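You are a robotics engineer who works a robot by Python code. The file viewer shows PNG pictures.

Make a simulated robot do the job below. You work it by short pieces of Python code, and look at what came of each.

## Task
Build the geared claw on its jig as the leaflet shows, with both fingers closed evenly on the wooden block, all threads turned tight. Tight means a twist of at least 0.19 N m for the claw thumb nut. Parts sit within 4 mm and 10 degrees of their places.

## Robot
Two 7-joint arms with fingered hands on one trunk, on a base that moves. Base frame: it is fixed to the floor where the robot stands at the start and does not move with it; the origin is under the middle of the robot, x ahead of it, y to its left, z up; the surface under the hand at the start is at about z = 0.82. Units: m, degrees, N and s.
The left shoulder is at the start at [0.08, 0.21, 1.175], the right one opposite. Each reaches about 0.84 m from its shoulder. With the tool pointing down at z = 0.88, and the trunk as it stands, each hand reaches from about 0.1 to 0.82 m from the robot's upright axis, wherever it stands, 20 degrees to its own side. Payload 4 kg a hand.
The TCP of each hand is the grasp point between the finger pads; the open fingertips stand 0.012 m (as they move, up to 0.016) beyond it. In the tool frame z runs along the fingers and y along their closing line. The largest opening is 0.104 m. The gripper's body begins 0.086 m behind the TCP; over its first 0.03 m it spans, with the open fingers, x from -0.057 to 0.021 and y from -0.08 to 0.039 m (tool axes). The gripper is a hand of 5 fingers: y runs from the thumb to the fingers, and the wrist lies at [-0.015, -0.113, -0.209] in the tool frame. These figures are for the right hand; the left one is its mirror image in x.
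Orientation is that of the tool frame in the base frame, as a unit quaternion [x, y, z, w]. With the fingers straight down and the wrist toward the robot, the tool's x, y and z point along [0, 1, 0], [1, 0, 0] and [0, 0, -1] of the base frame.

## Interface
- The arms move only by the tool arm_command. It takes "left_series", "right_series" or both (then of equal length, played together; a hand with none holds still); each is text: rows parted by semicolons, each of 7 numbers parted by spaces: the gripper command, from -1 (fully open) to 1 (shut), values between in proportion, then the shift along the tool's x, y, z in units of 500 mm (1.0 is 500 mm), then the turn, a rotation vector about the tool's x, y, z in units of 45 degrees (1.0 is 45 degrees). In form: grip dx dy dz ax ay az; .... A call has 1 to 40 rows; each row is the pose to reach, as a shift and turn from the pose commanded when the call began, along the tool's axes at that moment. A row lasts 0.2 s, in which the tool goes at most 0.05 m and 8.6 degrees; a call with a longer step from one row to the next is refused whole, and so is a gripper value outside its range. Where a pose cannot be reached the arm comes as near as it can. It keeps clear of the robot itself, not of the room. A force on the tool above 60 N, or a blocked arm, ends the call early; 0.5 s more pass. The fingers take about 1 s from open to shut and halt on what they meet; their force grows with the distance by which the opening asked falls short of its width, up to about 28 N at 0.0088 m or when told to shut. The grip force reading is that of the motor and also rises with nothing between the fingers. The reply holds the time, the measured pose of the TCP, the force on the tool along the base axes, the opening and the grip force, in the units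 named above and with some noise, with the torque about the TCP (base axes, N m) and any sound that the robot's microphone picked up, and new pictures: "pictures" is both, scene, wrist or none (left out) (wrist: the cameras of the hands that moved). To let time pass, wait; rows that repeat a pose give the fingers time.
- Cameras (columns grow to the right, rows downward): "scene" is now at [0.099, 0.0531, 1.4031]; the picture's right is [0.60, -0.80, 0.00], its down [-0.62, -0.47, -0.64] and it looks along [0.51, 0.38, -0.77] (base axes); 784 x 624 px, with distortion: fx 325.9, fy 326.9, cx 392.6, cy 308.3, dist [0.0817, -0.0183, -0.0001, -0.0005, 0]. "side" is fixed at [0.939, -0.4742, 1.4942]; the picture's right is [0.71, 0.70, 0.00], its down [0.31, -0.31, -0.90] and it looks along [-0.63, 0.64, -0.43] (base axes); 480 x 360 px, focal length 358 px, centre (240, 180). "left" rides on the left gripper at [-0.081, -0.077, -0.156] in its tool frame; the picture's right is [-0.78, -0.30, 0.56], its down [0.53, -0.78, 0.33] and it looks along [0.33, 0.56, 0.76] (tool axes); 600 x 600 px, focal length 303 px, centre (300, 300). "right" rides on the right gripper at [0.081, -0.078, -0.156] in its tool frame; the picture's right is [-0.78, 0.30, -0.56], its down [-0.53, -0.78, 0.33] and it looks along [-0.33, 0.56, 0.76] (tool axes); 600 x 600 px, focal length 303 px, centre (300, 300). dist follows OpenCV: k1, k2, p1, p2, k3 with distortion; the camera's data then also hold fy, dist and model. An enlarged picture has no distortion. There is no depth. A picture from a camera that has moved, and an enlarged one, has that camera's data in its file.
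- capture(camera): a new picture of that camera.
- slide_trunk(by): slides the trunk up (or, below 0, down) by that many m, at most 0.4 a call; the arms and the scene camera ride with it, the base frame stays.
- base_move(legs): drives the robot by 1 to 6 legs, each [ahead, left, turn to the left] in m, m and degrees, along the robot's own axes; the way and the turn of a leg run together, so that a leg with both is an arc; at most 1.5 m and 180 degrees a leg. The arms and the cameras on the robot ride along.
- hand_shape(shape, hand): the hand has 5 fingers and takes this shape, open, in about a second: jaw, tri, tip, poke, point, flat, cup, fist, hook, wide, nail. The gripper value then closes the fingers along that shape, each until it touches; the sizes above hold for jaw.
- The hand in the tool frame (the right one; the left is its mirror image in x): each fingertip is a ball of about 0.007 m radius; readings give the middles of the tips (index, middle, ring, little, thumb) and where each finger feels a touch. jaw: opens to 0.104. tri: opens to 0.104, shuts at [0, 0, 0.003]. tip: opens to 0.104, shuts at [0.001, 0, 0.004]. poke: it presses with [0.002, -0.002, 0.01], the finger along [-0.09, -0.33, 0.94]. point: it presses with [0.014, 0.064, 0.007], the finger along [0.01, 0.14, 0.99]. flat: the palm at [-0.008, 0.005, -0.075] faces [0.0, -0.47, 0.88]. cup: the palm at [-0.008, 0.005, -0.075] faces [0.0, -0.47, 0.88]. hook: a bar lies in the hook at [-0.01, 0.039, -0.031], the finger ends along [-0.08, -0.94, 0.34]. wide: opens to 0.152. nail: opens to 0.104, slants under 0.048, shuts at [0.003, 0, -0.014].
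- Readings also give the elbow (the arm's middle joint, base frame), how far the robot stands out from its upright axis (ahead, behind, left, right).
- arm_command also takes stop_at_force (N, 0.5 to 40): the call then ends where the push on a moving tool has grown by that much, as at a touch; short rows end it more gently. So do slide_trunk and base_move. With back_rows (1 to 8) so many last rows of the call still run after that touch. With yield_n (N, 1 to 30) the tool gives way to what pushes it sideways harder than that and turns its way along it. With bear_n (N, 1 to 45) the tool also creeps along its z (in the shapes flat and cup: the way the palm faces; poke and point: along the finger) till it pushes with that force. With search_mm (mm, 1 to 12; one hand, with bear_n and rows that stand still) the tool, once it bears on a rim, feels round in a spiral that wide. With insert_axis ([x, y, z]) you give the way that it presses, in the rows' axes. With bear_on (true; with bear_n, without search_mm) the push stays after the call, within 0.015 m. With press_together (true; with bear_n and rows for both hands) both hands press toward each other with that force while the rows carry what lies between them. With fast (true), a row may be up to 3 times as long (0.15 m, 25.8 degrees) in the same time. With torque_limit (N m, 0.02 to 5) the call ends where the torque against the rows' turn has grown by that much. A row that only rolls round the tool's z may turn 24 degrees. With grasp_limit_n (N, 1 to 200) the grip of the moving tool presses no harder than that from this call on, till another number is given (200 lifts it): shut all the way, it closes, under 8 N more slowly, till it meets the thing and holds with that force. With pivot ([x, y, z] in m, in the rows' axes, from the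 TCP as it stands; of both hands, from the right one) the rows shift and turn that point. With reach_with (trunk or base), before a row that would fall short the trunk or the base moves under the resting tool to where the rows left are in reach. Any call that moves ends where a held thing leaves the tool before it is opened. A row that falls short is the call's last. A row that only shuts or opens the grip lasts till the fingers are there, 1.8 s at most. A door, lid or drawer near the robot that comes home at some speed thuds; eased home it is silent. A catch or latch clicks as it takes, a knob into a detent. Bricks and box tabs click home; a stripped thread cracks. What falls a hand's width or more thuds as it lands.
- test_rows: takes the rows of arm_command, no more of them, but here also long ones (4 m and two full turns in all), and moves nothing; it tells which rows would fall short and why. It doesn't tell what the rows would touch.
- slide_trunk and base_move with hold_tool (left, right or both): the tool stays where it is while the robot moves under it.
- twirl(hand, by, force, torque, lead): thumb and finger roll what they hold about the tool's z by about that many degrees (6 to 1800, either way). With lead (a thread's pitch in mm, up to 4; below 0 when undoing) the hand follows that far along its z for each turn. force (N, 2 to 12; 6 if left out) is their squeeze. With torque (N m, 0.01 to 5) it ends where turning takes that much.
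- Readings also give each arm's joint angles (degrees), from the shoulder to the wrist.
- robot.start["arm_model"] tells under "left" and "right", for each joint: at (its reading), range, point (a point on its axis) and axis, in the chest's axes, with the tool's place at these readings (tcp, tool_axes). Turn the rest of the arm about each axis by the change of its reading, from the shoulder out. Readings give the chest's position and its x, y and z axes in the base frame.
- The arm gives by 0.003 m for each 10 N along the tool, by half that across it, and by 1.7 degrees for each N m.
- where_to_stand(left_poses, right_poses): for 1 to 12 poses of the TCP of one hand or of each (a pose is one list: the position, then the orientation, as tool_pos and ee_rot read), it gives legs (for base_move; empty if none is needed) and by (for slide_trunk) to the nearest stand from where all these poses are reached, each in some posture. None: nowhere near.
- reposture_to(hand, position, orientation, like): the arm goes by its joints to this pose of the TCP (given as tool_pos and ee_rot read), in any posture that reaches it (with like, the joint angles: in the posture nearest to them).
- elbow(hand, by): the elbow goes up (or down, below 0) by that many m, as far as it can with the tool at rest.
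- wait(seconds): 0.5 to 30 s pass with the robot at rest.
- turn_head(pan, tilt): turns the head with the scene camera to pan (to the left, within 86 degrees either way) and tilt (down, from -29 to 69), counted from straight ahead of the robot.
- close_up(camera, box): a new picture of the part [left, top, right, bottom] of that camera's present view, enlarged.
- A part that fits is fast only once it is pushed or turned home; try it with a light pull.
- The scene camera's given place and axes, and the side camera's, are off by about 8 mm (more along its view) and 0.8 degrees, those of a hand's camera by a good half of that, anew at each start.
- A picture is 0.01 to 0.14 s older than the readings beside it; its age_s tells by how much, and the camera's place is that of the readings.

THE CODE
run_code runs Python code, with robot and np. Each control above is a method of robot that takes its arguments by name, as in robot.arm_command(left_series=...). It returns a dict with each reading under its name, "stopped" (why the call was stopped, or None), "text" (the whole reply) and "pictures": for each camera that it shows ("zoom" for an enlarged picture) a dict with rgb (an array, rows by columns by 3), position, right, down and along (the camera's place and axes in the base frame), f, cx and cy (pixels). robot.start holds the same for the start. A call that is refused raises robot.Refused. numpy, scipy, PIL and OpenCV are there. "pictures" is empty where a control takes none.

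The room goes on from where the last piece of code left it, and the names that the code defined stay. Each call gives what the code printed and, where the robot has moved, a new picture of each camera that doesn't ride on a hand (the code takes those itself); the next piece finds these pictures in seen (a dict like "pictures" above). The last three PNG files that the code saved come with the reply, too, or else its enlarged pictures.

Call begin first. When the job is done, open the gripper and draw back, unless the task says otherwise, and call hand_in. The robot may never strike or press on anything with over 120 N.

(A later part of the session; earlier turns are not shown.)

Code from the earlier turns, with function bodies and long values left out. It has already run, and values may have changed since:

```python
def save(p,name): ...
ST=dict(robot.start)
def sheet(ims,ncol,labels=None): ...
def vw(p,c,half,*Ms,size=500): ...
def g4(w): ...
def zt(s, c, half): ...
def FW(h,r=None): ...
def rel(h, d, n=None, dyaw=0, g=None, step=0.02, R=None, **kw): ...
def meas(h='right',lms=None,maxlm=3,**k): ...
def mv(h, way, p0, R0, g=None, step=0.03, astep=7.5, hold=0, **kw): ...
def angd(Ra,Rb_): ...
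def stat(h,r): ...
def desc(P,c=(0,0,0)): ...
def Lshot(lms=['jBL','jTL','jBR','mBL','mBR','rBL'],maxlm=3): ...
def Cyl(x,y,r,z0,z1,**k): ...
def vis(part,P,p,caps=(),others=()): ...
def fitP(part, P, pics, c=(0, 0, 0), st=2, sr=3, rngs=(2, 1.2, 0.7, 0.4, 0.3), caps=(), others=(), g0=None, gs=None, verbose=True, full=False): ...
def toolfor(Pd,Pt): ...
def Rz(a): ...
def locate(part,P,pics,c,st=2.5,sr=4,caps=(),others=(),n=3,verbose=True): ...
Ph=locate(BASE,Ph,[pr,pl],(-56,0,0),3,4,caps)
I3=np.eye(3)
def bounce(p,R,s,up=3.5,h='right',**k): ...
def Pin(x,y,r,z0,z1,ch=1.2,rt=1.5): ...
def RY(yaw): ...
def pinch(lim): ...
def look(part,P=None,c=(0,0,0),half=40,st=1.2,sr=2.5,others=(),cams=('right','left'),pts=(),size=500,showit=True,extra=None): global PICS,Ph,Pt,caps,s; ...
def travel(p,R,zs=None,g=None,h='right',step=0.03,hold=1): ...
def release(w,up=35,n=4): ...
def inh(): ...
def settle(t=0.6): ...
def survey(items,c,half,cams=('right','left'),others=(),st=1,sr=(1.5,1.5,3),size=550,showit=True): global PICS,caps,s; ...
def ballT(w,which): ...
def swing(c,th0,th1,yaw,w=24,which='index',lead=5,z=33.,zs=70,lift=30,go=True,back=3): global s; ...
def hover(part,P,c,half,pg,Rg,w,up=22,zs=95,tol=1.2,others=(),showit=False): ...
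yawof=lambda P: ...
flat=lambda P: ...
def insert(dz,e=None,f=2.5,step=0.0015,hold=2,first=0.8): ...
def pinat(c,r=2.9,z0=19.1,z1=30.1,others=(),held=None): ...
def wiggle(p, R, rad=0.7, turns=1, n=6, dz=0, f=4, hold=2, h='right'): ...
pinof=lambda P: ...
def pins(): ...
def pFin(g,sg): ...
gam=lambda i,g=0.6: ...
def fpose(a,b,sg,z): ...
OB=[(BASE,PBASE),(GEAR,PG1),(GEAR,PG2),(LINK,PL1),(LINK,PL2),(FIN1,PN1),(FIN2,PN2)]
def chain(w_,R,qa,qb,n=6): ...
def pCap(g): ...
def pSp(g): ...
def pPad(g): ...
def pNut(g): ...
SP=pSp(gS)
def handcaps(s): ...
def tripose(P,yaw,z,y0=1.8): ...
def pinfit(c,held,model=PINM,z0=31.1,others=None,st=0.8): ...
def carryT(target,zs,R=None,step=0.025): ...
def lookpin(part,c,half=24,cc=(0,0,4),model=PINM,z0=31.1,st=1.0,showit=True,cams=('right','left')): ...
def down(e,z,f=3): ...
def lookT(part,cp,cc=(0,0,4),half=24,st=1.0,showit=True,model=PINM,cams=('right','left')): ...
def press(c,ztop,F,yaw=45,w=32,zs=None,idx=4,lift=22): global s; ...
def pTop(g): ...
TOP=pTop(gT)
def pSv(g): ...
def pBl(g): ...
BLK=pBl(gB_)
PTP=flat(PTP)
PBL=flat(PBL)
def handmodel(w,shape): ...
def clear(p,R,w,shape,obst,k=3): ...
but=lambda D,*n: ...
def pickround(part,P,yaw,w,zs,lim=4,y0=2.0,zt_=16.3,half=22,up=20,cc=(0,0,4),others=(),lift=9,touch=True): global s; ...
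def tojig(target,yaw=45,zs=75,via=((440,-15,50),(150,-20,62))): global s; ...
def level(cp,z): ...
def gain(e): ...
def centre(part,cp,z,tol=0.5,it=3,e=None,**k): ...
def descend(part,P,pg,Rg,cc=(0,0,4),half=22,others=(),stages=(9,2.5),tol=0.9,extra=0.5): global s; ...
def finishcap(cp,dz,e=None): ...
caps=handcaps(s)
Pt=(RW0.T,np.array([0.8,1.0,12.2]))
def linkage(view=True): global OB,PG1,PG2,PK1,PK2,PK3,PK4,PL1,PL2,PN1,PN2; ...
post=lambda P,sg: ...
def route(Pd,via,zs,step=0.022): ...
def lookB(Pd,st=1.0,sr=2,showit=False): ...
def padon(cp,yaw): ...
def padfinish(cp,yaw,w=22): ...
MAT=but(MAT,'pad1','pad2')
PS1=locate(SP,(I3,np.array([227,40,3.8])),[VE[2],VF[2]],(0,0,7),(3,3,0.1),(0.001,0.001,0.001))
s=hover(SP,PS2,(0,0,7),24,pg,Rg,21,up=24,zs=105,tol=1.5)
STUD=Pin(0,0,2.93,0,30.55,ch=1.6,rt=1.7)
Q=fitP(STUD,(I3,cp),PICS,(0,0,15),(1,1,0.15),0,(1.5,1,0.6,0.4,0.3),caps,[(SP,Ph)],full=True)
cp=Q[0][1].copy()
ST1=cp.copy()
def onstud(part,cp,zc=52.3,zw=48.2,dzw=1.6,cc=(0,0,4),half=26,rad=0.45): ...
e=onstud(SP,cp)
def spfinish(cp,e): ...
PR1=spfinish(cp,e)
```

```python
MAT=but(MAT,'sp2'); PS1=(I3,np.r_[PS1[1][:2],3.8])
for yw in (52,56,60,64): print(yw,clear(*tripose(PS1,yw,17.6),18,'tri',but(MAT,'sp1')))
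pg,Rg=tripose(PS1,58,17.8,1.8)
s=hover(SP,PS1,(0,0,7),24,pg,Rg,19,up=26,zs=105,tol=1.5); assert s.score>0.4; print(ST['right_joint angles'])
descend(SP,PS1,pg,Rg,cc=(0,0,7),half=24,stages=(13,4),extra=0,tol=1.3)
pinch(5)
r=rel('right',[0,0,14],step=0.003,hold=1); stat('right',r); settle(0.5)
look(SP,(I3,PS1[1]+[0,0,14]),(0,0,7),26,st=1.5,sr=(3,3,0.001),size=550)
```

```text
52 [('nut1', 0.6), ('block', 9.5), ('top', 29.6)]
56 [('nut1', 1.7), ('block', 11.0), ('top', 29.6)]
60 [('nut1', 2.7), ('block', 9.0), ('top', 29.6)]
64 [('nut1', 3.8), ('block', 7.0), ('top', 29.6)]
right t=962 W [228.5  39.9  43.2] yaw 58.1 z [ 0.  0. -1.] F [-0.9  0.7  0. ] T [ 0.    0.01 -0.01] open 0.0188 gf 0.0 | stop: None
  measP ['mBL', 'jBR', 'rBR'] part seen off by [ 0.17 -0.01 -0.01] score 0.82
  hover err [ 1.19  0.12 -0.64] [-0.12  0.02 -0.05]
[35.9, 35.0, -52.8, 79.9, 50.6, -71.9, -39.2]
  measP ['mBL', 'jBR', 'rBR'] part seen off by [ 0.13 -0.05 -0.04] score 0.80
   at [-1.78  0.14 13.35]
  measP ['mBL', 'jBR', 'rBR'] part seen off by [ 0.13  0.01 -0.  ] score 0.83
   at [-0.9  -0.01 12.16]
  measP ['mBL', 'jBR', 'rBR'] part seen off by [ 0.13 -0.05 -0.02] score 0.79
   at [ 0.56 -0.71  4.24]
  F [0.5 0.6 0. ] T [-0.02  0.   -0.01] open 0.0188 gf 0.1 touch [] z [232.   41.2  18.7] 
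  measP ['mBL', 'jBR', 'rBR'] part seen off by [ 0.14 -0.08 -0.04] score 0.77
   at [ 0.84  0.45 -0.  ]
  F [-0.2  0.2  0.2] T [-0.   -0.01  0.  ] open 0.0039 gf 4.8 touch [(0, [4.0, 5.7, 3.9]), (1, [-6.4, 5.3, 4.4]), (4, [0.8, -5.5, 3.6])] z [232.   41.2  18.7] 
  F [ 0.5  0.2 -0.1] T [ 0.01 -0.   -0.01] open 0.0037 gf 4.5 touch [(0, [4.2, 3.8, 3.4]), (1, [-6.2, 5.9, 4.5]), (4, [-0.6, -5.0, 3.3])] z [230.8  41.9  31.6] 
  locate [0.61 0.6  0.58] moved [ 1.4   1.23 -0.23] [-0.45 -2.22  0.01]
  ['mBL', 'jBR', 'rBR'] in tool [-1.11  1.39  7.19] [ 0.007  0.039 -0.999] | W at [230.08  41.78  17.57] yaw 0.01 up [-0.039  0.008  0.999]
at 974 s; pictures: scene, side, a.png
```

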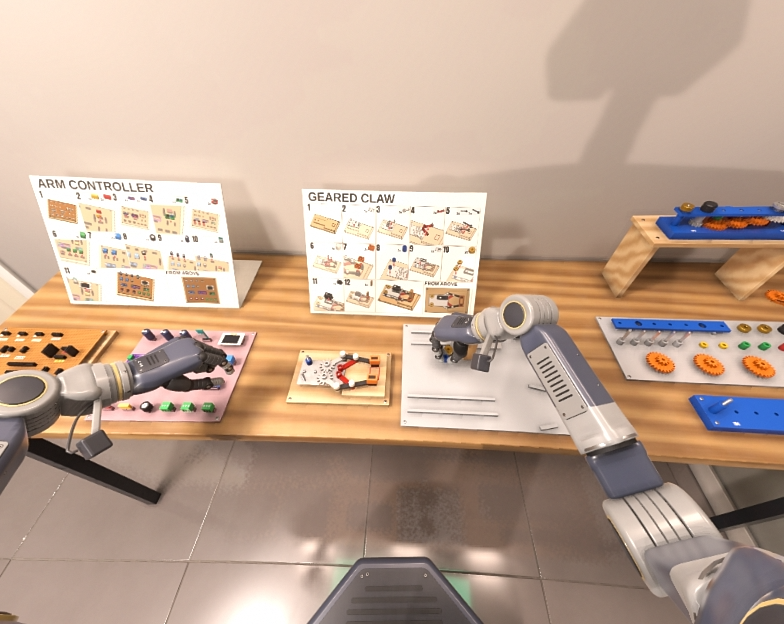

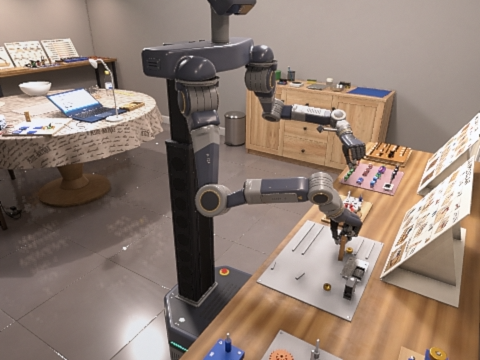

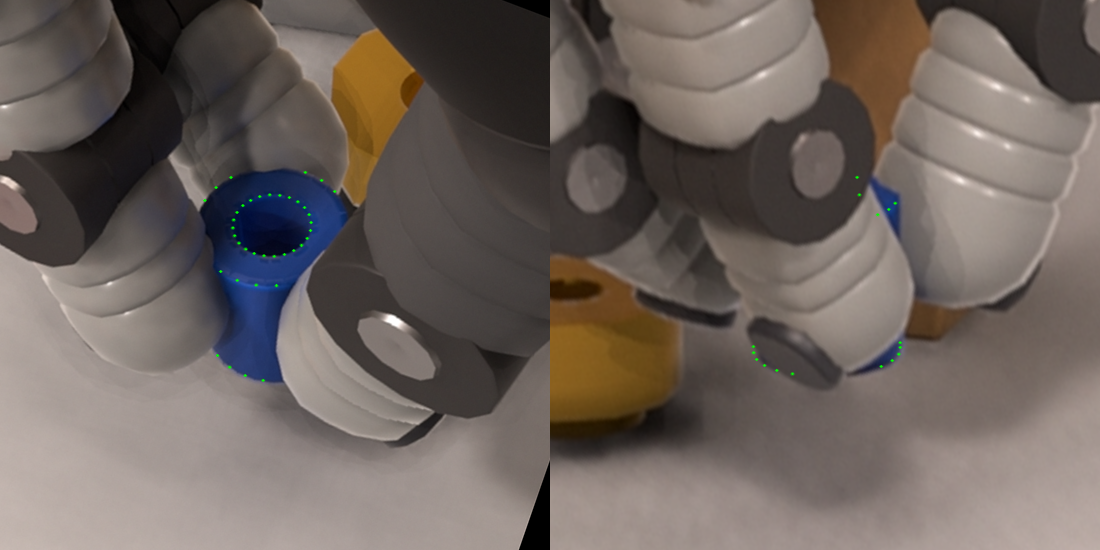

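```python
cp=np.array([-74.5,-21.9,19.1]); tojig([cp[0],cp[1],60],yaw=48,zs=85,via=((215,25,62),(150,-10,84)))
print(ST['right_joint angles'])
look(SP,None,(0,0,-8),36,st=1.5,sr=(2,2,0.001),others=OB,showit=False)
Q=fitP(STUD,(I3,cp),PICS,(0,0,15),(1,1,0.15),0,(1.5,1,0.6,0.4,0.3),caps,[(SP,Ph)],full=True); print(Q[0][1]); assert Q[2]>0.5
cp=Q[0][1].copy(); ST2=cp.copy(); e=onstud(SP,cp)
```

```text
F [-0.4 -0.7 -0.4] T [-0.04  0.02  0.02] open 0.0037 gf 4.9 touch [(0, [4.5, 4.2, 4.6]), (1, [-6.0, 6.5, 3.8]), (4, [-1.1, -5.0, 2.7])] z [-75.1 -22.9  85.8] 
  F [-0.8 -0.1 -0.4] T [0.04 0.   0.02] open 0.0037 gf 5.2 touch [(0, [3.9, 3.8, 4.2]), (1, [-5.9, 6.0, 4.1]), (4, [-0.5, -4.7, 3.1])] z [-74.9 -22.7  74.9] 
[-13.5, 48.2, -54.4, 68.7, 25.7, -64.1, 20.3]
  locate [0.79 0.79 0.79] moved [ 0.21 -0.22 -0.07] [-0.86  0.33 -0.  ]
  ['jBL', 'rBL', 'rTL'] in tool [-1.19  0.5  22.25] [-0.008  0.044 -0.999] | W at [-74.61 -22.29  60.82] yaw -9.33 up [-0.027  0.035  0.999]
  fitP [-0.23  0.03 -0.02  0.    0.    0.  ]  score [0.74 0.51] [54, 58]
[-74.7301 -21.8704  19.083 ]
  locate [0.79 0.78 0.77] moved [-0.61  0.01 -0.07] [-1.58  3.86 -0.03]
  ['jBL', 'rTL', 'rTR'] in tool [-0.89  1.48 10.35] [-0.073  0.012 -0.997] | W at [-74.67 -22.25  52.72] yaw -9.40 up [0.073 0.036 0.997]
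  part - pin [ 0.06 -0.38 33.63]
  F [ 0.2  0.  -0.1] T [0.02 0.01 0.01] open 0.0048 gf 3.5 touch [(0, [4.9, 5.1, 3.6]), (1, [-5.7, 5.7, 4.4]), (4, [0.4, -4.1, 2.5])] z [-73.6 -24.1  61.9] 
  locate [0.85 0.85 0.82] moved [-0.2  -0.3   0.57] [ 2.05 -4.3   0.03]
  ['jBL', 'rTL', 'rTR'] in tool [-0.53  1.46  9.78] [ 0.003  0.044 -0.999] | W at [-75.02 -22.75  47.45] yaw -9.33 up [-0.003 -0.002  1.   ]
  part - pin [-0.29 -0.88 28.36]
at 986 s; pictures: scene, side, a.png
```

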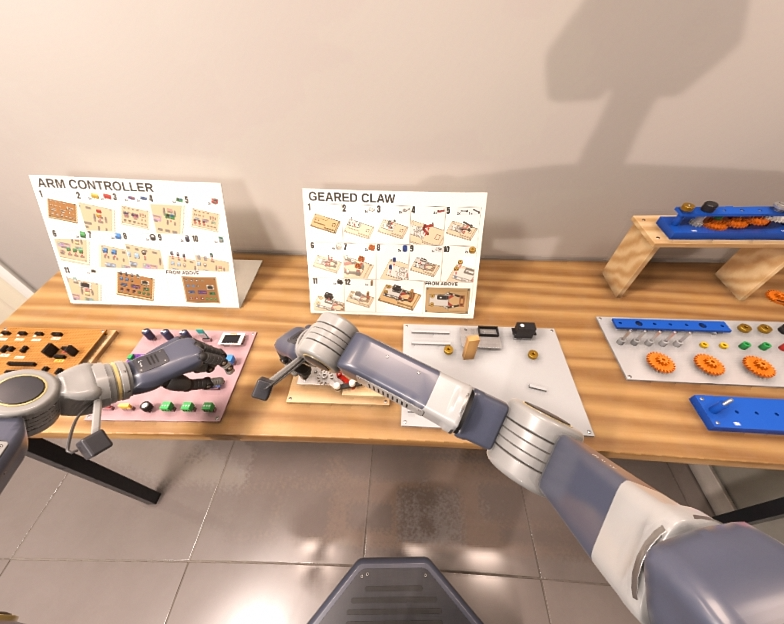

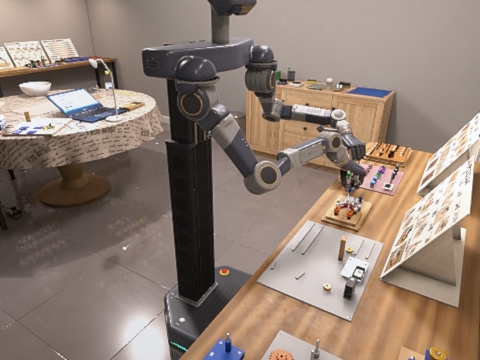

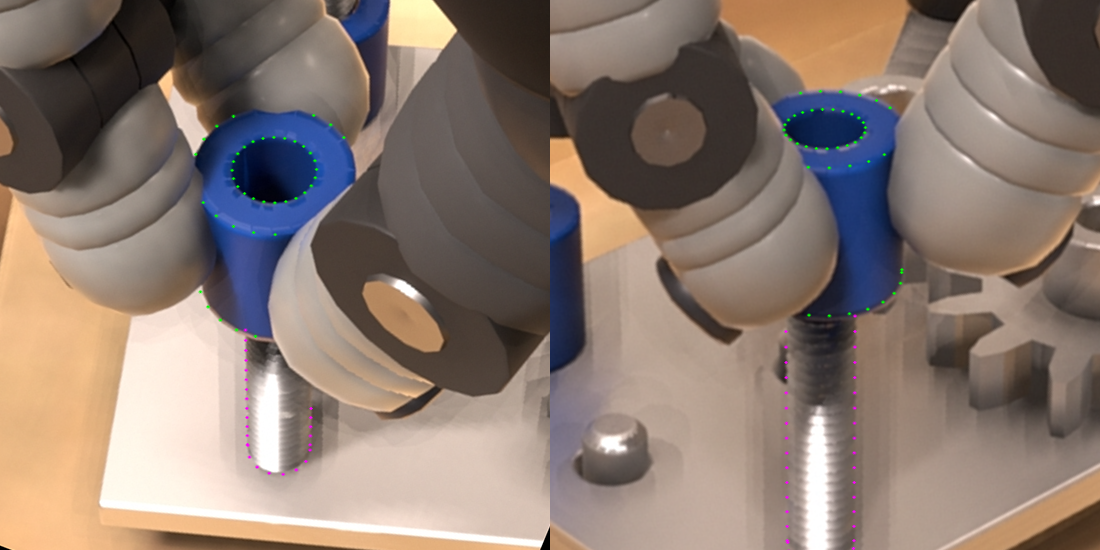

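```python
PR2=spfinish(cp,e); OB.append((SP,PR2))
```

```text
F [ 0.4 -0.1  0.2] T [ 0.02  0.01 -0.04] open 0.0049 gf 3.0 touch [(0, [3.6, 4.1, 4.5]), (1, [-7.0, 4.6, 3.7]), (4, [0.0, -5.3, 3.0])] z [-74.3 -22.6  51.2] 
  locate [0.8 0.8 0.8] moved [ 0.66  0.25 -0.5 ] [0.01 1.29 0.  ]
  ['jBL', 'rTL', 'rTR'] in tool [-1.15  1.11 10.27] [-0.012  0.028 -1.   ] | W at [-74.2  -21.49  37.6 ] yaw -9.28 up [ 0.02  -0.008  1.   ]
  part - pin [ 0.53  0.38 18.51]
  F [-0.2  0.3  0.3] T [0.04 0.03 0.02] open 0.0037 gf 2.9 touch [(0, [4.6, 4.5, 3.7]), (1, [-5.9, 4.9, 4.6]), (4, [1.1, -5.1, 2.8])] z [-73.5 -21.9  39.7] 
  locate [0.77 0.76 0.74] moved [-0.24  0.04 -0.01] [ 2.33 -1.76  0.01]
  ['jBL', 'rTL'] in tool [-1.02  1.31 10.29] [ 0.039  0.023 -0.999] | W at [-75.15 -21.28  25.12] yaw -9.31 up [-0.012 -0.051  0.999]
  part - pin [-0.42  0.59  6.04]
  F [ 0.1  0.  -0.1] T [0.   0.01 0.02] open 0.0173 gf 0.0 touch [] z [-73.5 -21.8  39.9] 
  locate [0.79 0.79 0.79] moved [-0.06  0.18  0.22] [-0.88  0.48  0.  ]
    at [-74.85 -21.8   19.62] yaw -0.00 up [0.008 0.015 1.   ]
at 995 s; pictures: scene, side, a.png
```

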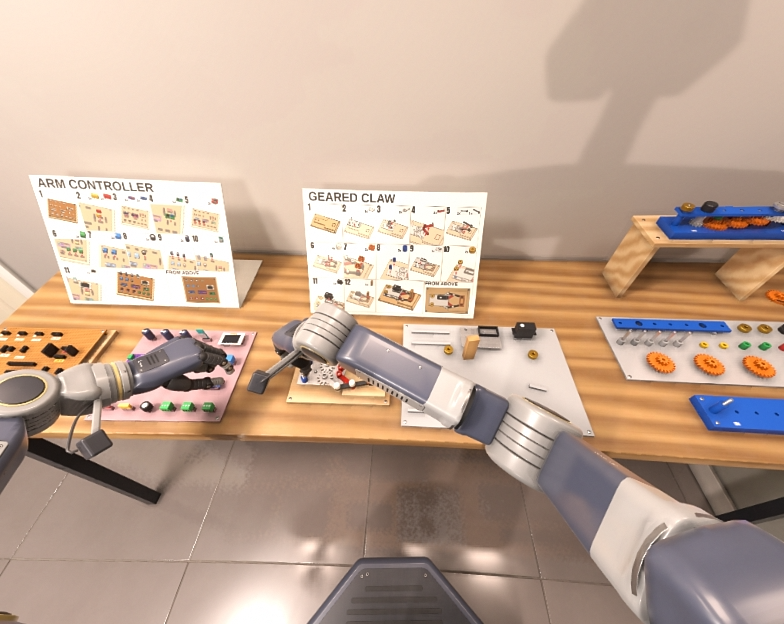

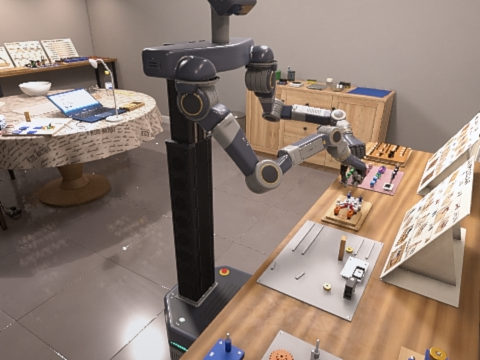

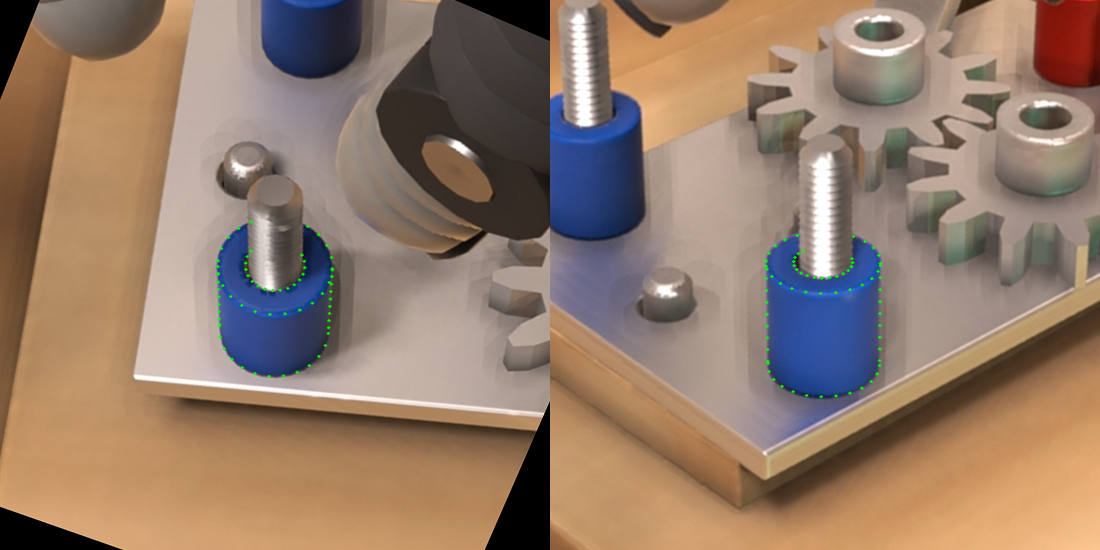

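```python
MAT=but(MAT,'sp1')
travel([375,105,105],RY(-5),zs=110,g=g4(36)); settle(0.6)
s=meas(); caps=handcaps(s); print([o[0] for o in s.ob],s.p,ST['right_joint angles']); p1=zt(s,(318,110,12),62)
Q=locate(TOP,(PTP[0],PTP[1]+[0,1.5,0]),[p1],(-40,0,3),(1.5,1.5,0.1),(0.1,0.1,1.5),caps,[(BLK,PBL)]); print(desc(Q)); PTP=(Rz(yawof(Q)),np.r_[Q[1][:2],10.7]); MAT['top']=(TOP,PTP)
save(vw(p1,(318,110,12),58,vis(TOP,PTP,p1,caps,[(BLK,PBL)]),size=750),'a.png')
gp=PTP[0]@np.array([-32,14.7,0])+PTP[1]; pg=np.r_[gp[:2],13.4+13.0]; Rg=RY(yawof(PTP))
print(pg,clear(pg,Rg,34,'tri',but(MAT,'top')))
```

```text
right t=1000 W [373.7 104.7 104.6] yaw -5.2 z [-0.002  0.003 -1.   ] F [-0.1 -0.1  0.4] T [ 0.   -0.03 -0.03] open 0.0328 gf 0.0 | stop: None
[] [373.9215 105.5351 103.9925] [35.9, 36.5, -40.6, 85.7, 14.4, -77.1, 16.2]
  locate [0.61 0.6  0.6 ] moved [-1.07  1.68  0.06] [ 0.   -0.04 -0.27]
at [358.9  112.74  10.88] yaw -0.60 up [-0.001 -0.     1.   ]
[327.0563 127.7799  26.4   ] [('block', 14.6), ('servo', 16.4), ('nut2', 52.1)]
at 1001 s; pictures: scene, side, a.png
```

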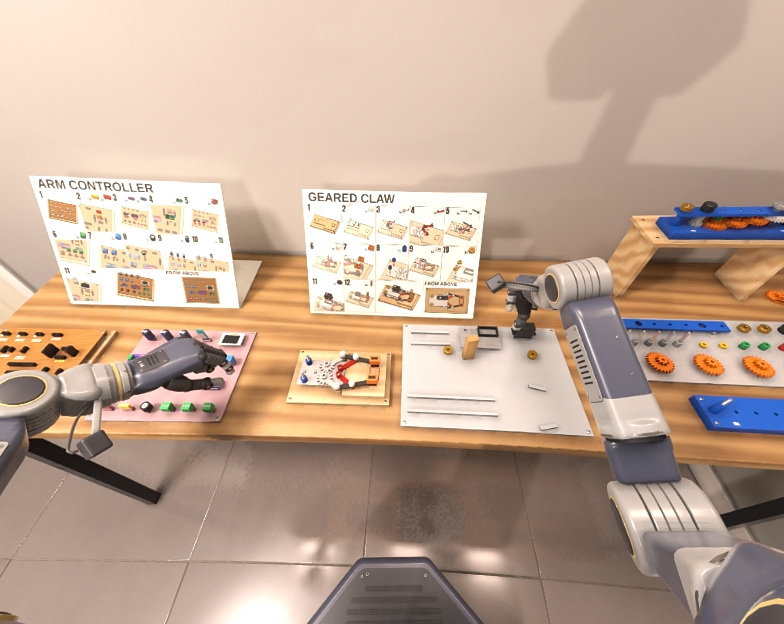

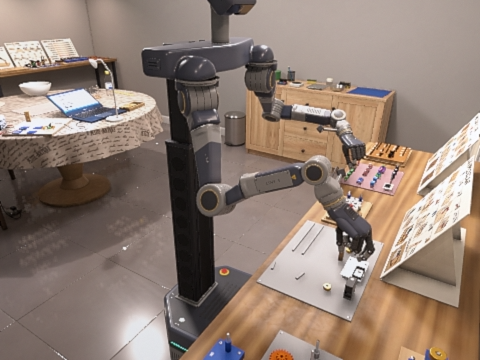

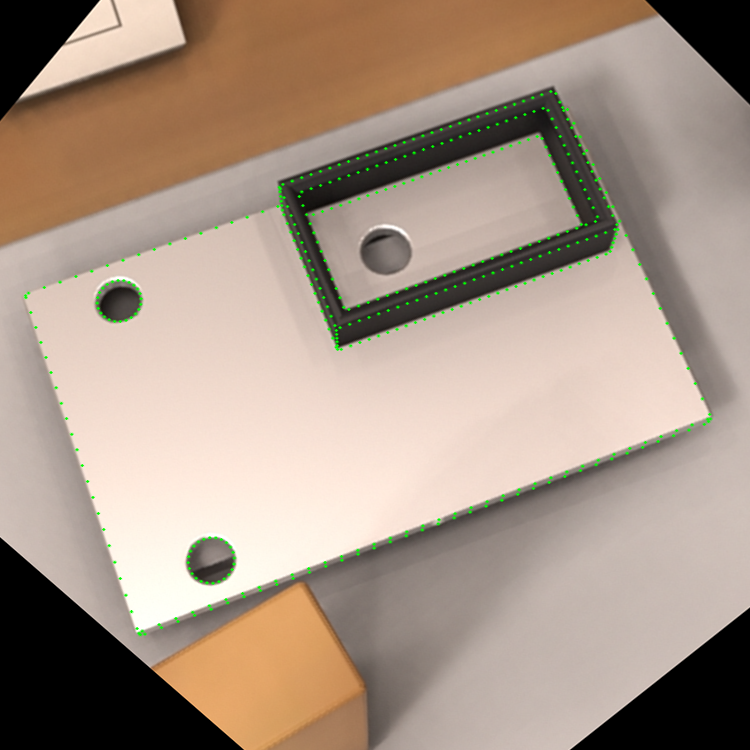

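```python
pg[2]=26.3
s=hover(TOP,PTP,(-40,8,3),50,pg,Rg,35,up=24,zs=None,tol=1.5,others=[(BLK,PBL)]); assert s.score>0.35
descend(TOP,PTP,pg,Rg,cc=(-40,8,3),half=50,others=[(BLK,PBL)],stages=(3,),extra=0)
save(sheet([vw(s.pic,gp+[0,0,8],42,size=600),vw(zt(Lshot(),gp,45),gp+[0,0,8],42,size=600)],2),'a.png')
```

```text
right t=1002 W [328.1 126.9  49.4] yaw -0.6 z [ 0.003 -0.    -1.   ] F [-0.2 -0.5 -0.6] T [-0.03 -0.    0.01] open 0.0334 gf 0.1 | stop: None
  measP [] part seen off by [ 0.12 -2.17  0.95] score 0.50
  hover err [-1.2  -0.21  2.32] [-0.08  0.1   0.11]
  measP [] part seen off by [-0.76 -0.84 -0.02] score 0.47
   at [-0.23  2.12  2.81]
  F [ 0.1 -0.4 -0.1] T [ 0.02 -0.    0.04] open 0.0334 gf 0.1 touch [] z [326.5 126.2  26.5] 
  measP [] part seen off by [-1.07 -1.61  0.04] score 0.44
   at [ 0.32 -0.28 -0.82]
at 1007 s; pictures: scene, side, a.png
```

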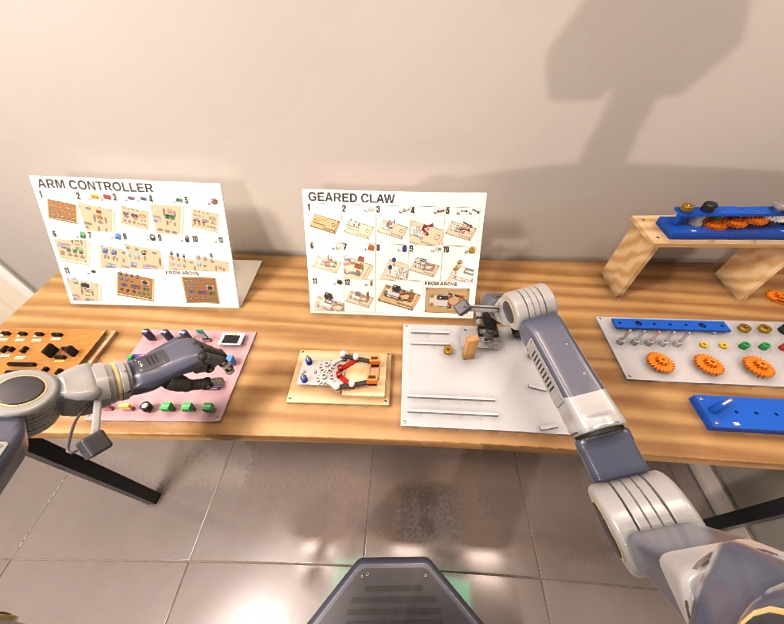

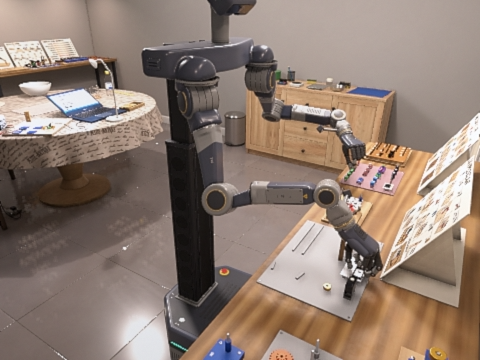

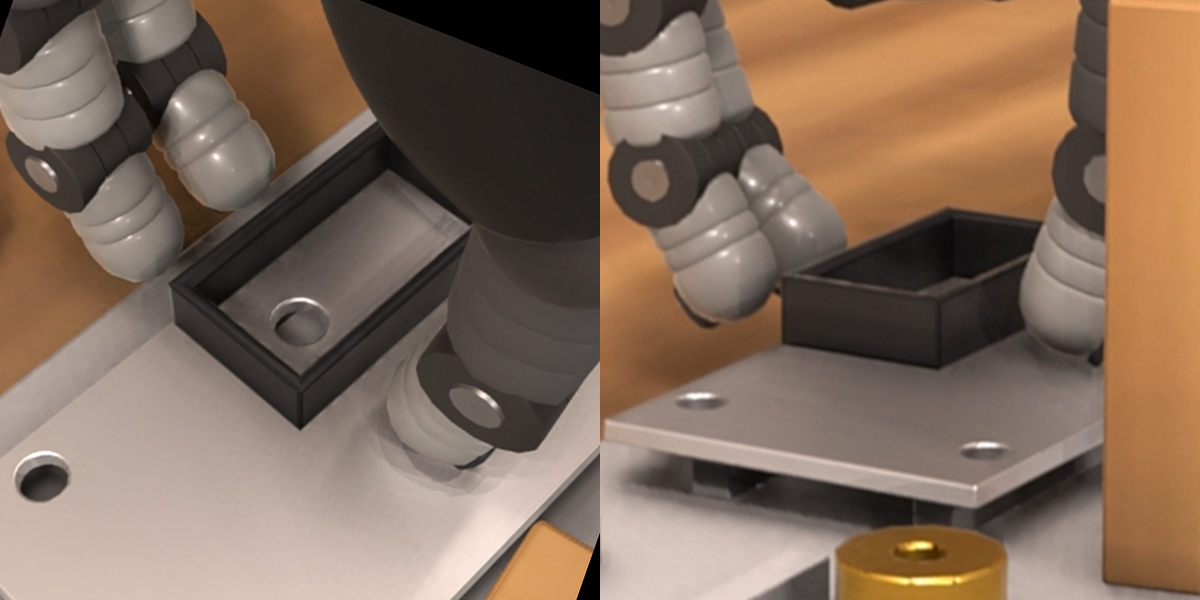

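```python
r=rel('right',[0,0,-2.4],n=4,hold=2,stop_at_force=1.8); stat('right',r); r=settle(0.5); stat('right',r)
assert r['right_touch'][4] or FW('right',r)[2]>0.6
pinch(7)
r=rel('right',[0,0,6],step=0.002,hold=1); stat('right',r); r=settle(1.0); stat('right',r)
look(TOP,(PTP[0],PTP[1]+[-0.5,-1,6]),(-40,8,3),55,st=2,sr=3,size=700,others=[(BLK,PBL)],pts=[(-74,22,0),(-74,-22,0)])
```

```text
F [ 1.  -0.7  0.3] T [-0.02 -0.05  0.  ] open 0.0357 gf 0.0 touch [] z [327.3 128.1  26.2] stopped in row 4 (right hand): the force on the tool changed by as much as was asked; the commanded pose now lies on the row's line, as far along as the tool got
  F [ 0.1 -0.3  1. ] T [-0.03 -0.   -0.02] open 0.0331 gf 0.0 touch [(4, [3.3, -29.5, 11.4])] z [327.  127.2  26. ] 
  F [-0.1  0.   0.6] T [0.01 0.03 0.01] open 0.0194 gf 7.0 touch [(0, [9.0, 12.0, 3.8]), (1, [-8.4, 12.4, 4.0]), (4, [0.4, -13.7, 4.5])] z [327.7 126.4  25.4] 
  F [ 0.2 -0.7  0.7] T [0.02 0.04 0.01] open 0.0193 gf 7.3 touch [(0, [8.0, 12.1, 4.5]), (1, [-8.9, 11.7, 4.0]), (4, [0.1, -14.1, 2.9])] z [326.8 127.7  32.7] 
  F [-0.3 -0.1 -0.3] T [ 0.02 -0.01  0.02] open 0.0193 gf 7.2 touch [(0, [8.5, 12.7, 3.8]), (1, [-9.2, 12.6, 3.7]), (4, [1.0, -14.1, 3.5])] z [327.  127.6  32.2] 
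  locate [0.48 0.48 0.34] moved [ 0.42 -1.5  -0.24] [ 0.52 -2.38  1.1 ]
  [] in tool [ 7.86 -8.44 13.02] [ 0.039 -0.01  -0.999] | W at [359.07 111.03  18.05] yaw 0.49 up [-0.041 -0.009  0.999] [284.94 132.4   15.18] [285.33  88.4   14.78]
at 1013 s; pictures: scene, side, a.png
```

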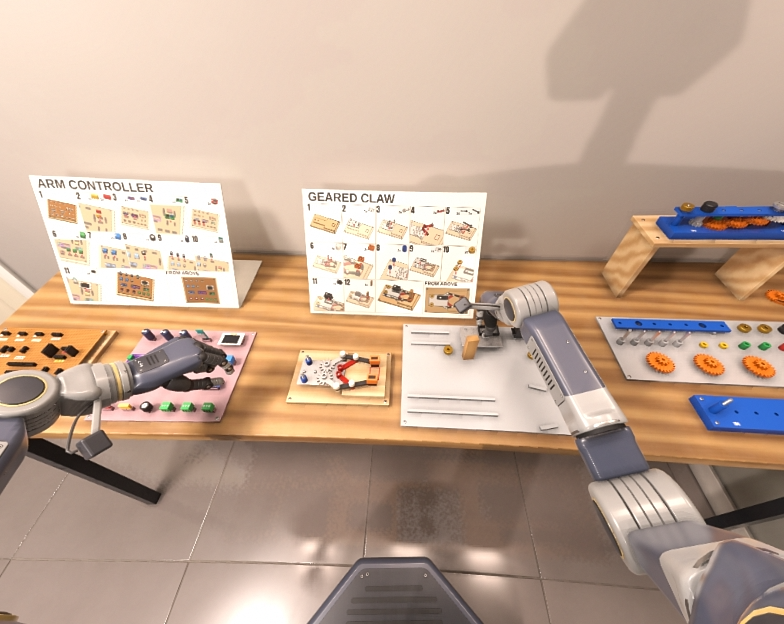

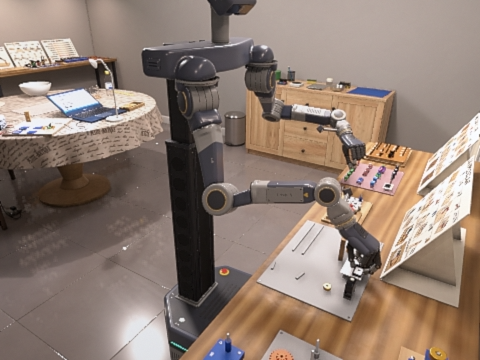

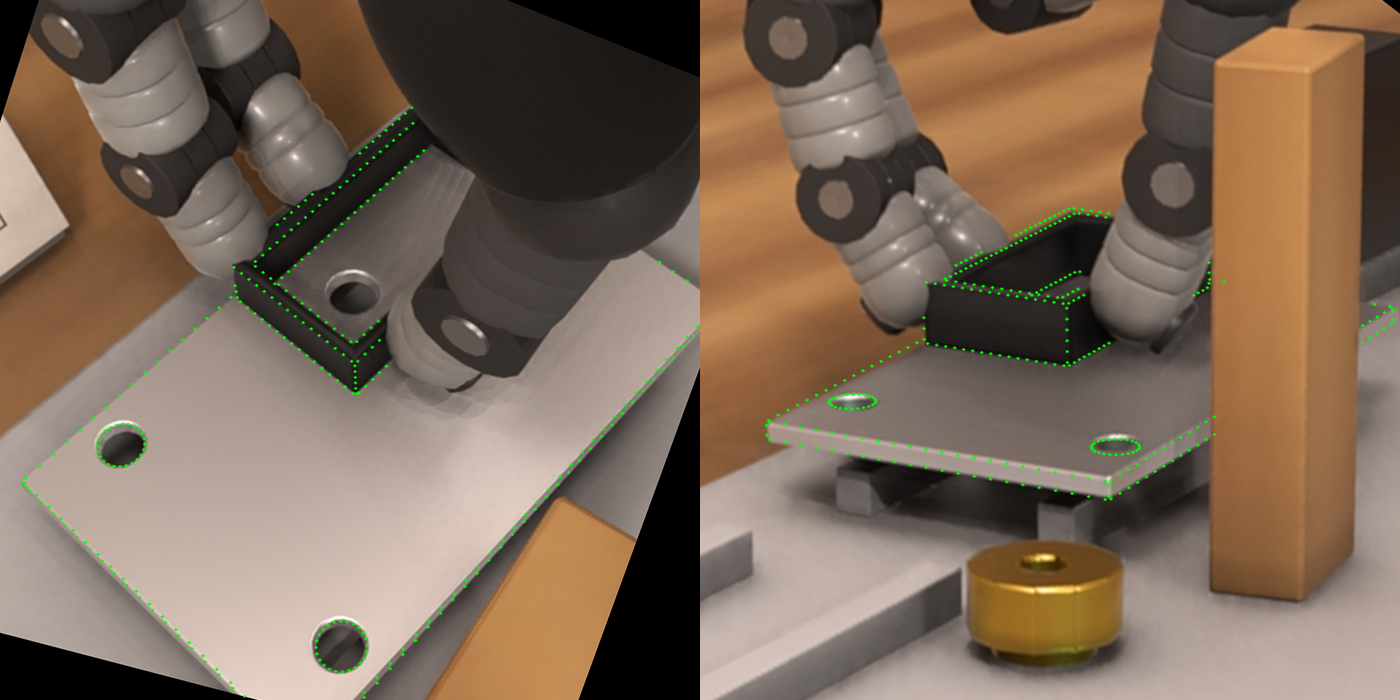

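```python
def tpose(z):
    m=(ST1+ST2)/2; d=ST1-ST2; R=Rz(np.degrees(np.arctan2(-d[0],d[1]))); return (R,np.r_[m[:2],z]-R@np.array([-74,0,0]))
Pd=tpose(60); print(desc(Pd))
r=mv('right',[(s.p+[0,0,52],s.Rt)],s.p,s.Rt,step=0.008,hold=1); stat('right',r); settle(0.5); s=meas(); 
assert all(r['right_touch'][i] for i in (0,1,4))
route(Pd,((200,122,86),(110,100,88)),88,step=0.018); print(ST['right_joint angles'])
look(TOP,None,(-48,0,0),58,st=2,sr=3,size=750,others=OB,pts=[(-74,22,0),(-74,-22,0)]); print(inh(),ST1,ST2)
```

```text
at [-0.28 -1.47 60.  ] yaw -1.22 up [ 0. -0.  1.]
  F [-0.   0.7 -0.7] T [-0.03 -0.04  0.  ] open 0.0193 gf 7.8 touch [(0, [8.6, 12.1, 4.5]), (1, [-8.9, 11.3, 4.3]), (4, [0.8, -14.0, 3.0])] z [327.8 127.4  84.7] 
  F [-0.   0.3 -0.6] T [ 0.01 -0.01 -0.06] open 0.0193 gf 7.3 touch [(0, [9.0, 11.8, 3.9]), (1, [-9.1, 12.6, 3.8]), (4, [-0.1, -14.5, 3.5])] z [-32.9  16.3  88.6] 
  F [-0.1  0.2 -0.1] T [ 0.01 -0.01  0.02] open 0.0198 gf 6.6 touch [(0, [9.9, 11.5, 3.7]), (1, [-8.9, 11.1, 2.8]), (4, [1.1, -13.7, 2.5])] z [-32.3  16.2  75.7] 
[-22.0, 48.6, -47.0, 63.6, 0.7, -83.3, 68.4]
  locate [0.58 0.58 0.58] moved [-0.2   0.42 -0.58] [-0.68 -2.56 -1.42]
  ['jBL', 'jTL', 'jBR'] in tool [ 15.82 -16.09  16.98] [ 0.083  0.001 -0.997] | W at [-0.69 -2.28 62.43] yaw -2.47 up [-0.042  0.012  0.999] [-73.6   22.88  59.07] [-75.51 -21.08  59.52]
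yaw in tool -179.32 [-73.7913  22.0906  19.1059] [-74.7301 -21.8704  19.083 ]
at 1022 s; pictures: scene, side, a.png
```

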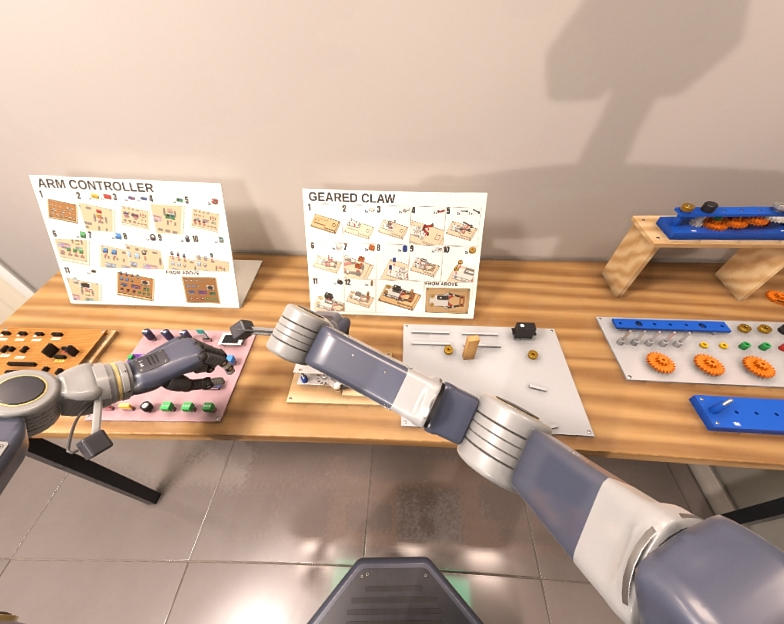

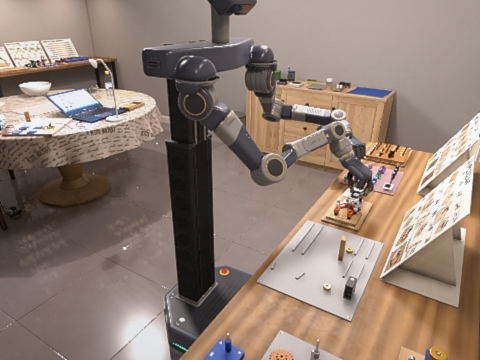

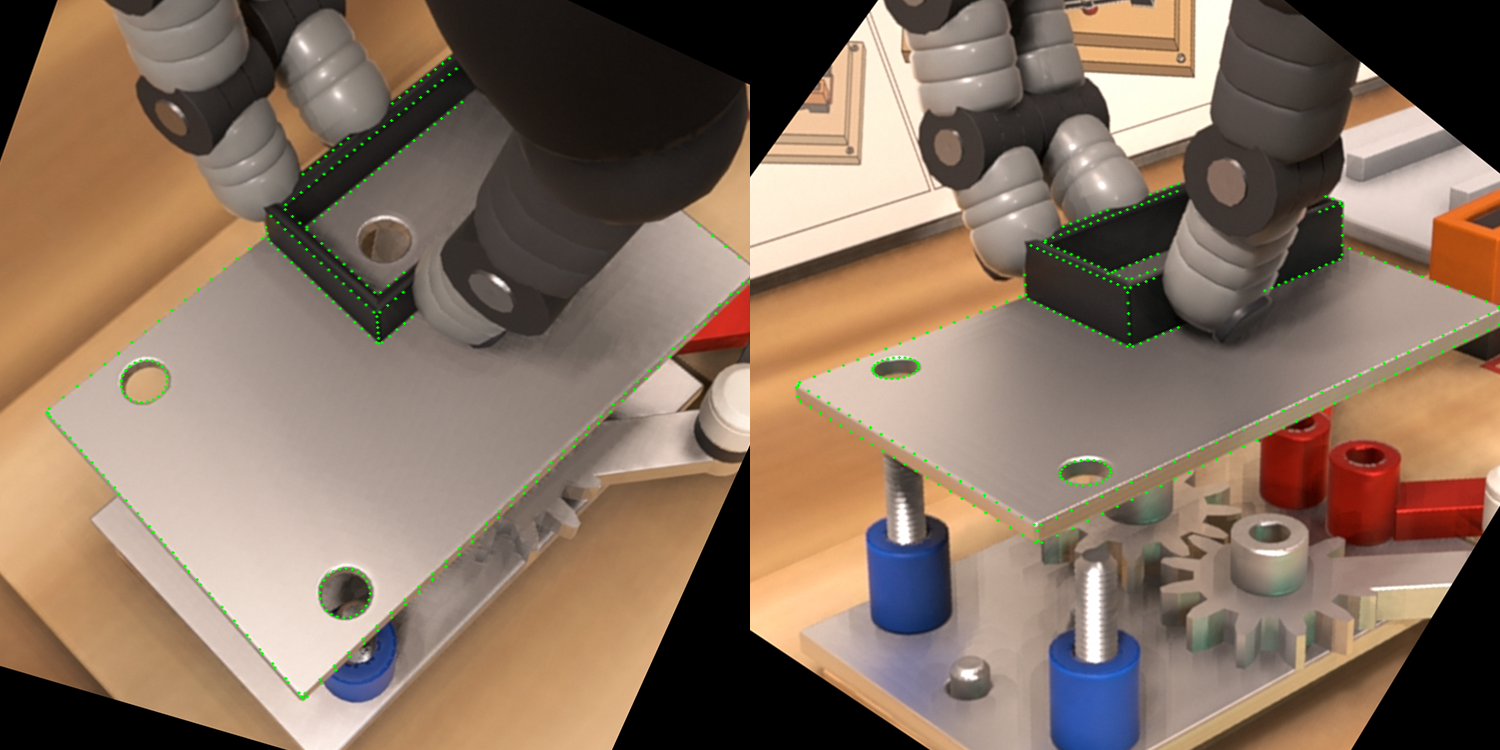

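```python
for c_ in (ST1,ST2):
    Q=fitP(Pin(0,0,2.93,14.5,30.55,ch=1.6,rt=1.7)+[Cyl(0,0,6.43,0.4,14.4)],(I3,c_),PICS,(0,0,15),(0.4,0.4,0.1),0,(1,0.6,0.4,0.3),caps,[(TOP,Ph)],full=True); print(Q[0][1].round(2))
KH=[(-74,22,0),(-74,-22,0)]
def alignK(part,Pd,c,half,keys,tol=0.55,atol=1.0,it=3,first=False,**k):
    for i in range(it+1):
        if first or i>0: look(part,None,c,half,**k)
        e=np.array([(Ph[0]@np.array(q,float)+Ph[1])-(Pd[0]@np.array(q,float)+Pd[1]) for q in keys]); a=angd(Pd[0],Ph[0])
        print('  align err',e.round(2).tolist(),a.round(2))
        if (np.linalg.norm(e[:,:2],axis=1).max()<tol and np.abs(a).max()<atol and np.abs(e[:,2]).max()<1.2) or i==it: return e
        m=e.mean(0); p,R=toolfor((Pd[0],Pd[1]+np.r_[m[:2]-gain(m),0]),Pt); bounce(p,R,s,up=2); settle(0.5)
Pd=tpose(53); e=alignK(TOP,Pd,(-48,0,0),58,KH,st=1,sr=1.5,size=650,others=OB)
```

```text
fitP [-0.11 -0.1  -0.02  0.    0.    0.  ]  score [0.7] [0, 75]
[-73.9   21.99  19.09]
  fitP [-0.03  0.18 -0.02  0.    0.    0.  ]  score [0.64 0.52] [50, 90]
[-74.76 -21.69  19.07]
  align err [[0.19, 0.78, 6.07], [-0.78, 0.81, 6.52]] [0.67 2.41 1.26]
  locate [0.56 0.56 0.56] moved [ 1.36 -0.74  0.22] [-0.17  0.66  3.04]
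  ['jBL', 'jTL', 'rBL'] in tool [ 14.47 -16.81  16.65] [ 0.072  0.005 -0.997] | W at [ 0.46 -0.39 53.05] yaw 1.41 up [0.007 0.002 1.   ]
  align err [[-0.26, -2.33, 0.53], [1.76, -2.32, 0.61]] [ 0.1  -0.4  -2.63]
  locate [0.57 0.57 0.57] moved [-0.71  0.38 -0.16] [ 0.11 -0.14 -1.32]
  ['jBL', 'jTL', 'jBR'] in tool [ 15.19 -16.48  16.86] [ 0.074  0.002 -0.997] | W at [-0.47 -2.05 53.5 ] yaw -2.12 up [0.003 0.003 1.   ]
  align err [[0.19, 0.57, 0.64], [-0.5, 0.59, 0.8]] [ 0.2  -0.18  0.9 ]
  locate [0.57 0.57 0.57] moved [-0.02 -0.    0.03] [-0.08 -0.06 -0.03]
  ['jBL', 'jTL', 'rBL'] in tool [ 15.21 -16.48  16.83] [ 0.075  0.004 -0.997] | W at [-0.27 -0.55 52.49] yaw -1.66 up [ 0.001 -0.003  1.   ]
  align err [[0.19, 1.48, -0.34], [-0.15, 1.49, -0.48]] [-0.18 -0.07  0.44]
at 1027 s; pictures: scene, side, a.png
```

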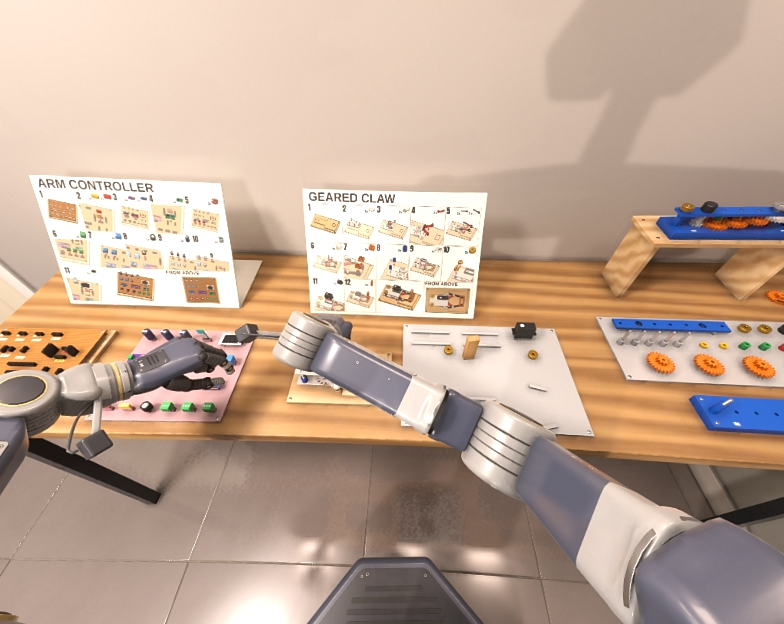

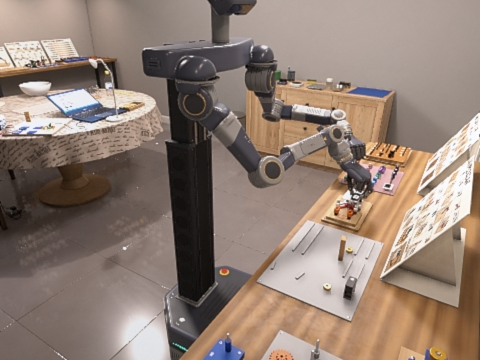

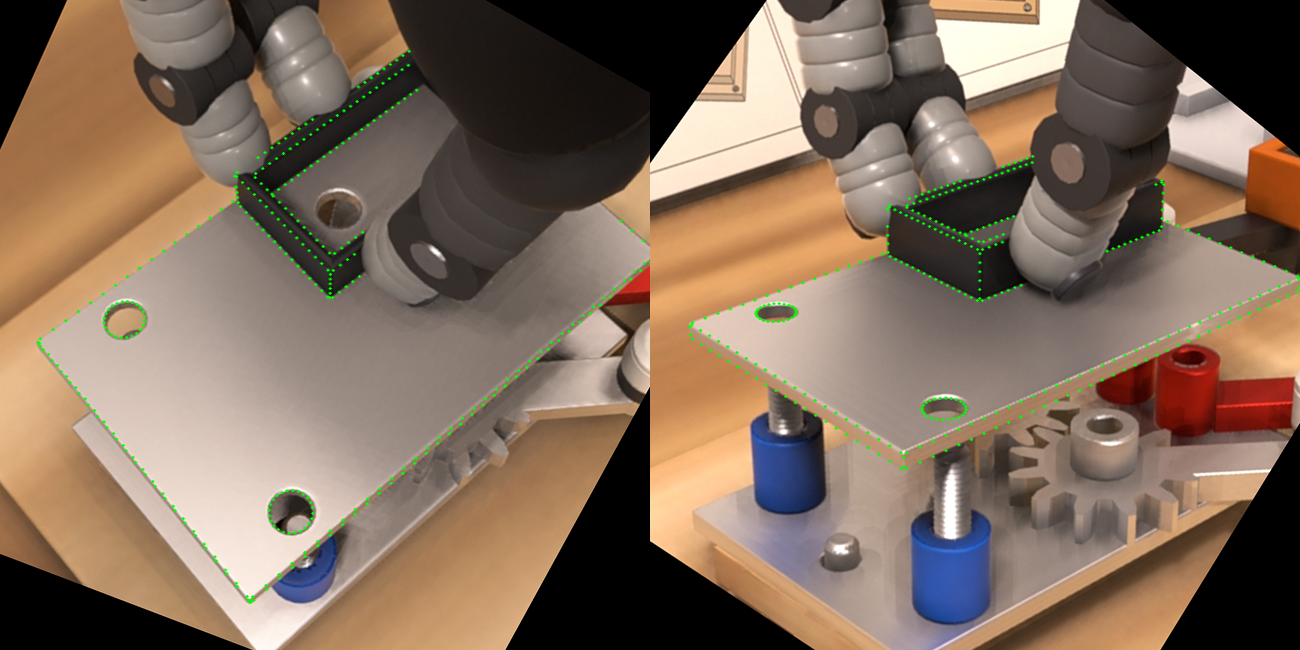

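```python
m=e.mean(0); mv('right',[(s.p+np.r_[-gain(m),-1.0],s.Rt)],s.p,s.Rt,step=0.003,hold=2); settle(0.5)
Pd=tpose(51.5); e=alignK(TOP,Pd,(-48,0,0),58,KH,it=0,first=True,st=1,sr=1.5,showit=False,others=OB)
assert np.linalg.norm(e[:,:2],axis=1).max()<1.1
m=e.mean(0); wiggle(s.p+np.r_[-gain(m),48.3-51.5-m[2]],s.Rt,0.55,1,dz=1.8,f=2.5); settle(0.5)
Pd=tpose(46.5); e=alignK(TOP,Pd,(-48,0,0),58,KH,it=0,first=True,st=1.5,sr=3,size=650,others=OB)
```

```text
locate [0.56 0.56 0.56] moved [ 0.65 -0.2  -0.08] [-0.22 -0.35  0.44]
  ['jBL', 'jTL', 'jBR'] in tool [ 14.54 -16.65  16.87] [ 0.082  0.007 -0.997] | W at [ 0.42 -1.4  51.78] yaw -1.21 up [-0.005 -0.001  1.   ]
  align err [[0.69, 0.05, -0.11], [0.7, 0.05, -0.14]] [-0.04  0.31 -0.02]
  F [ 0.   0.1 -0.3] T [-0.01  0.05  0.03] open 0.019 gf 7.4 touch [(0, [8.7, 12.2, 4.9]), (1, [-9.1, 12.3, 3.1]), (4, [-0.4, -14.2, 3.1])] z [-31.1  14.7  62.3] 
  locate [0.58 0.58 0.58] moved [-0.16  0.02  0.13] [-0.05  0.57  0.13]
  ['jBL', 'jTL', 'rBL'] in tool [ 14.71 -16.63  16.75] [ 0.072  0.009 -0.997] | W at [ 0.19 -1.91 46.28] yaw -1.08 up [0.005 0.001 1.   ]
  align err [[0.41, -0.63, 0.15], [0.52, -0.63, 0.19]] [ 0.04 -0.3  -0.14]
at 1032 s; pictures: scene, side, a.png
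```

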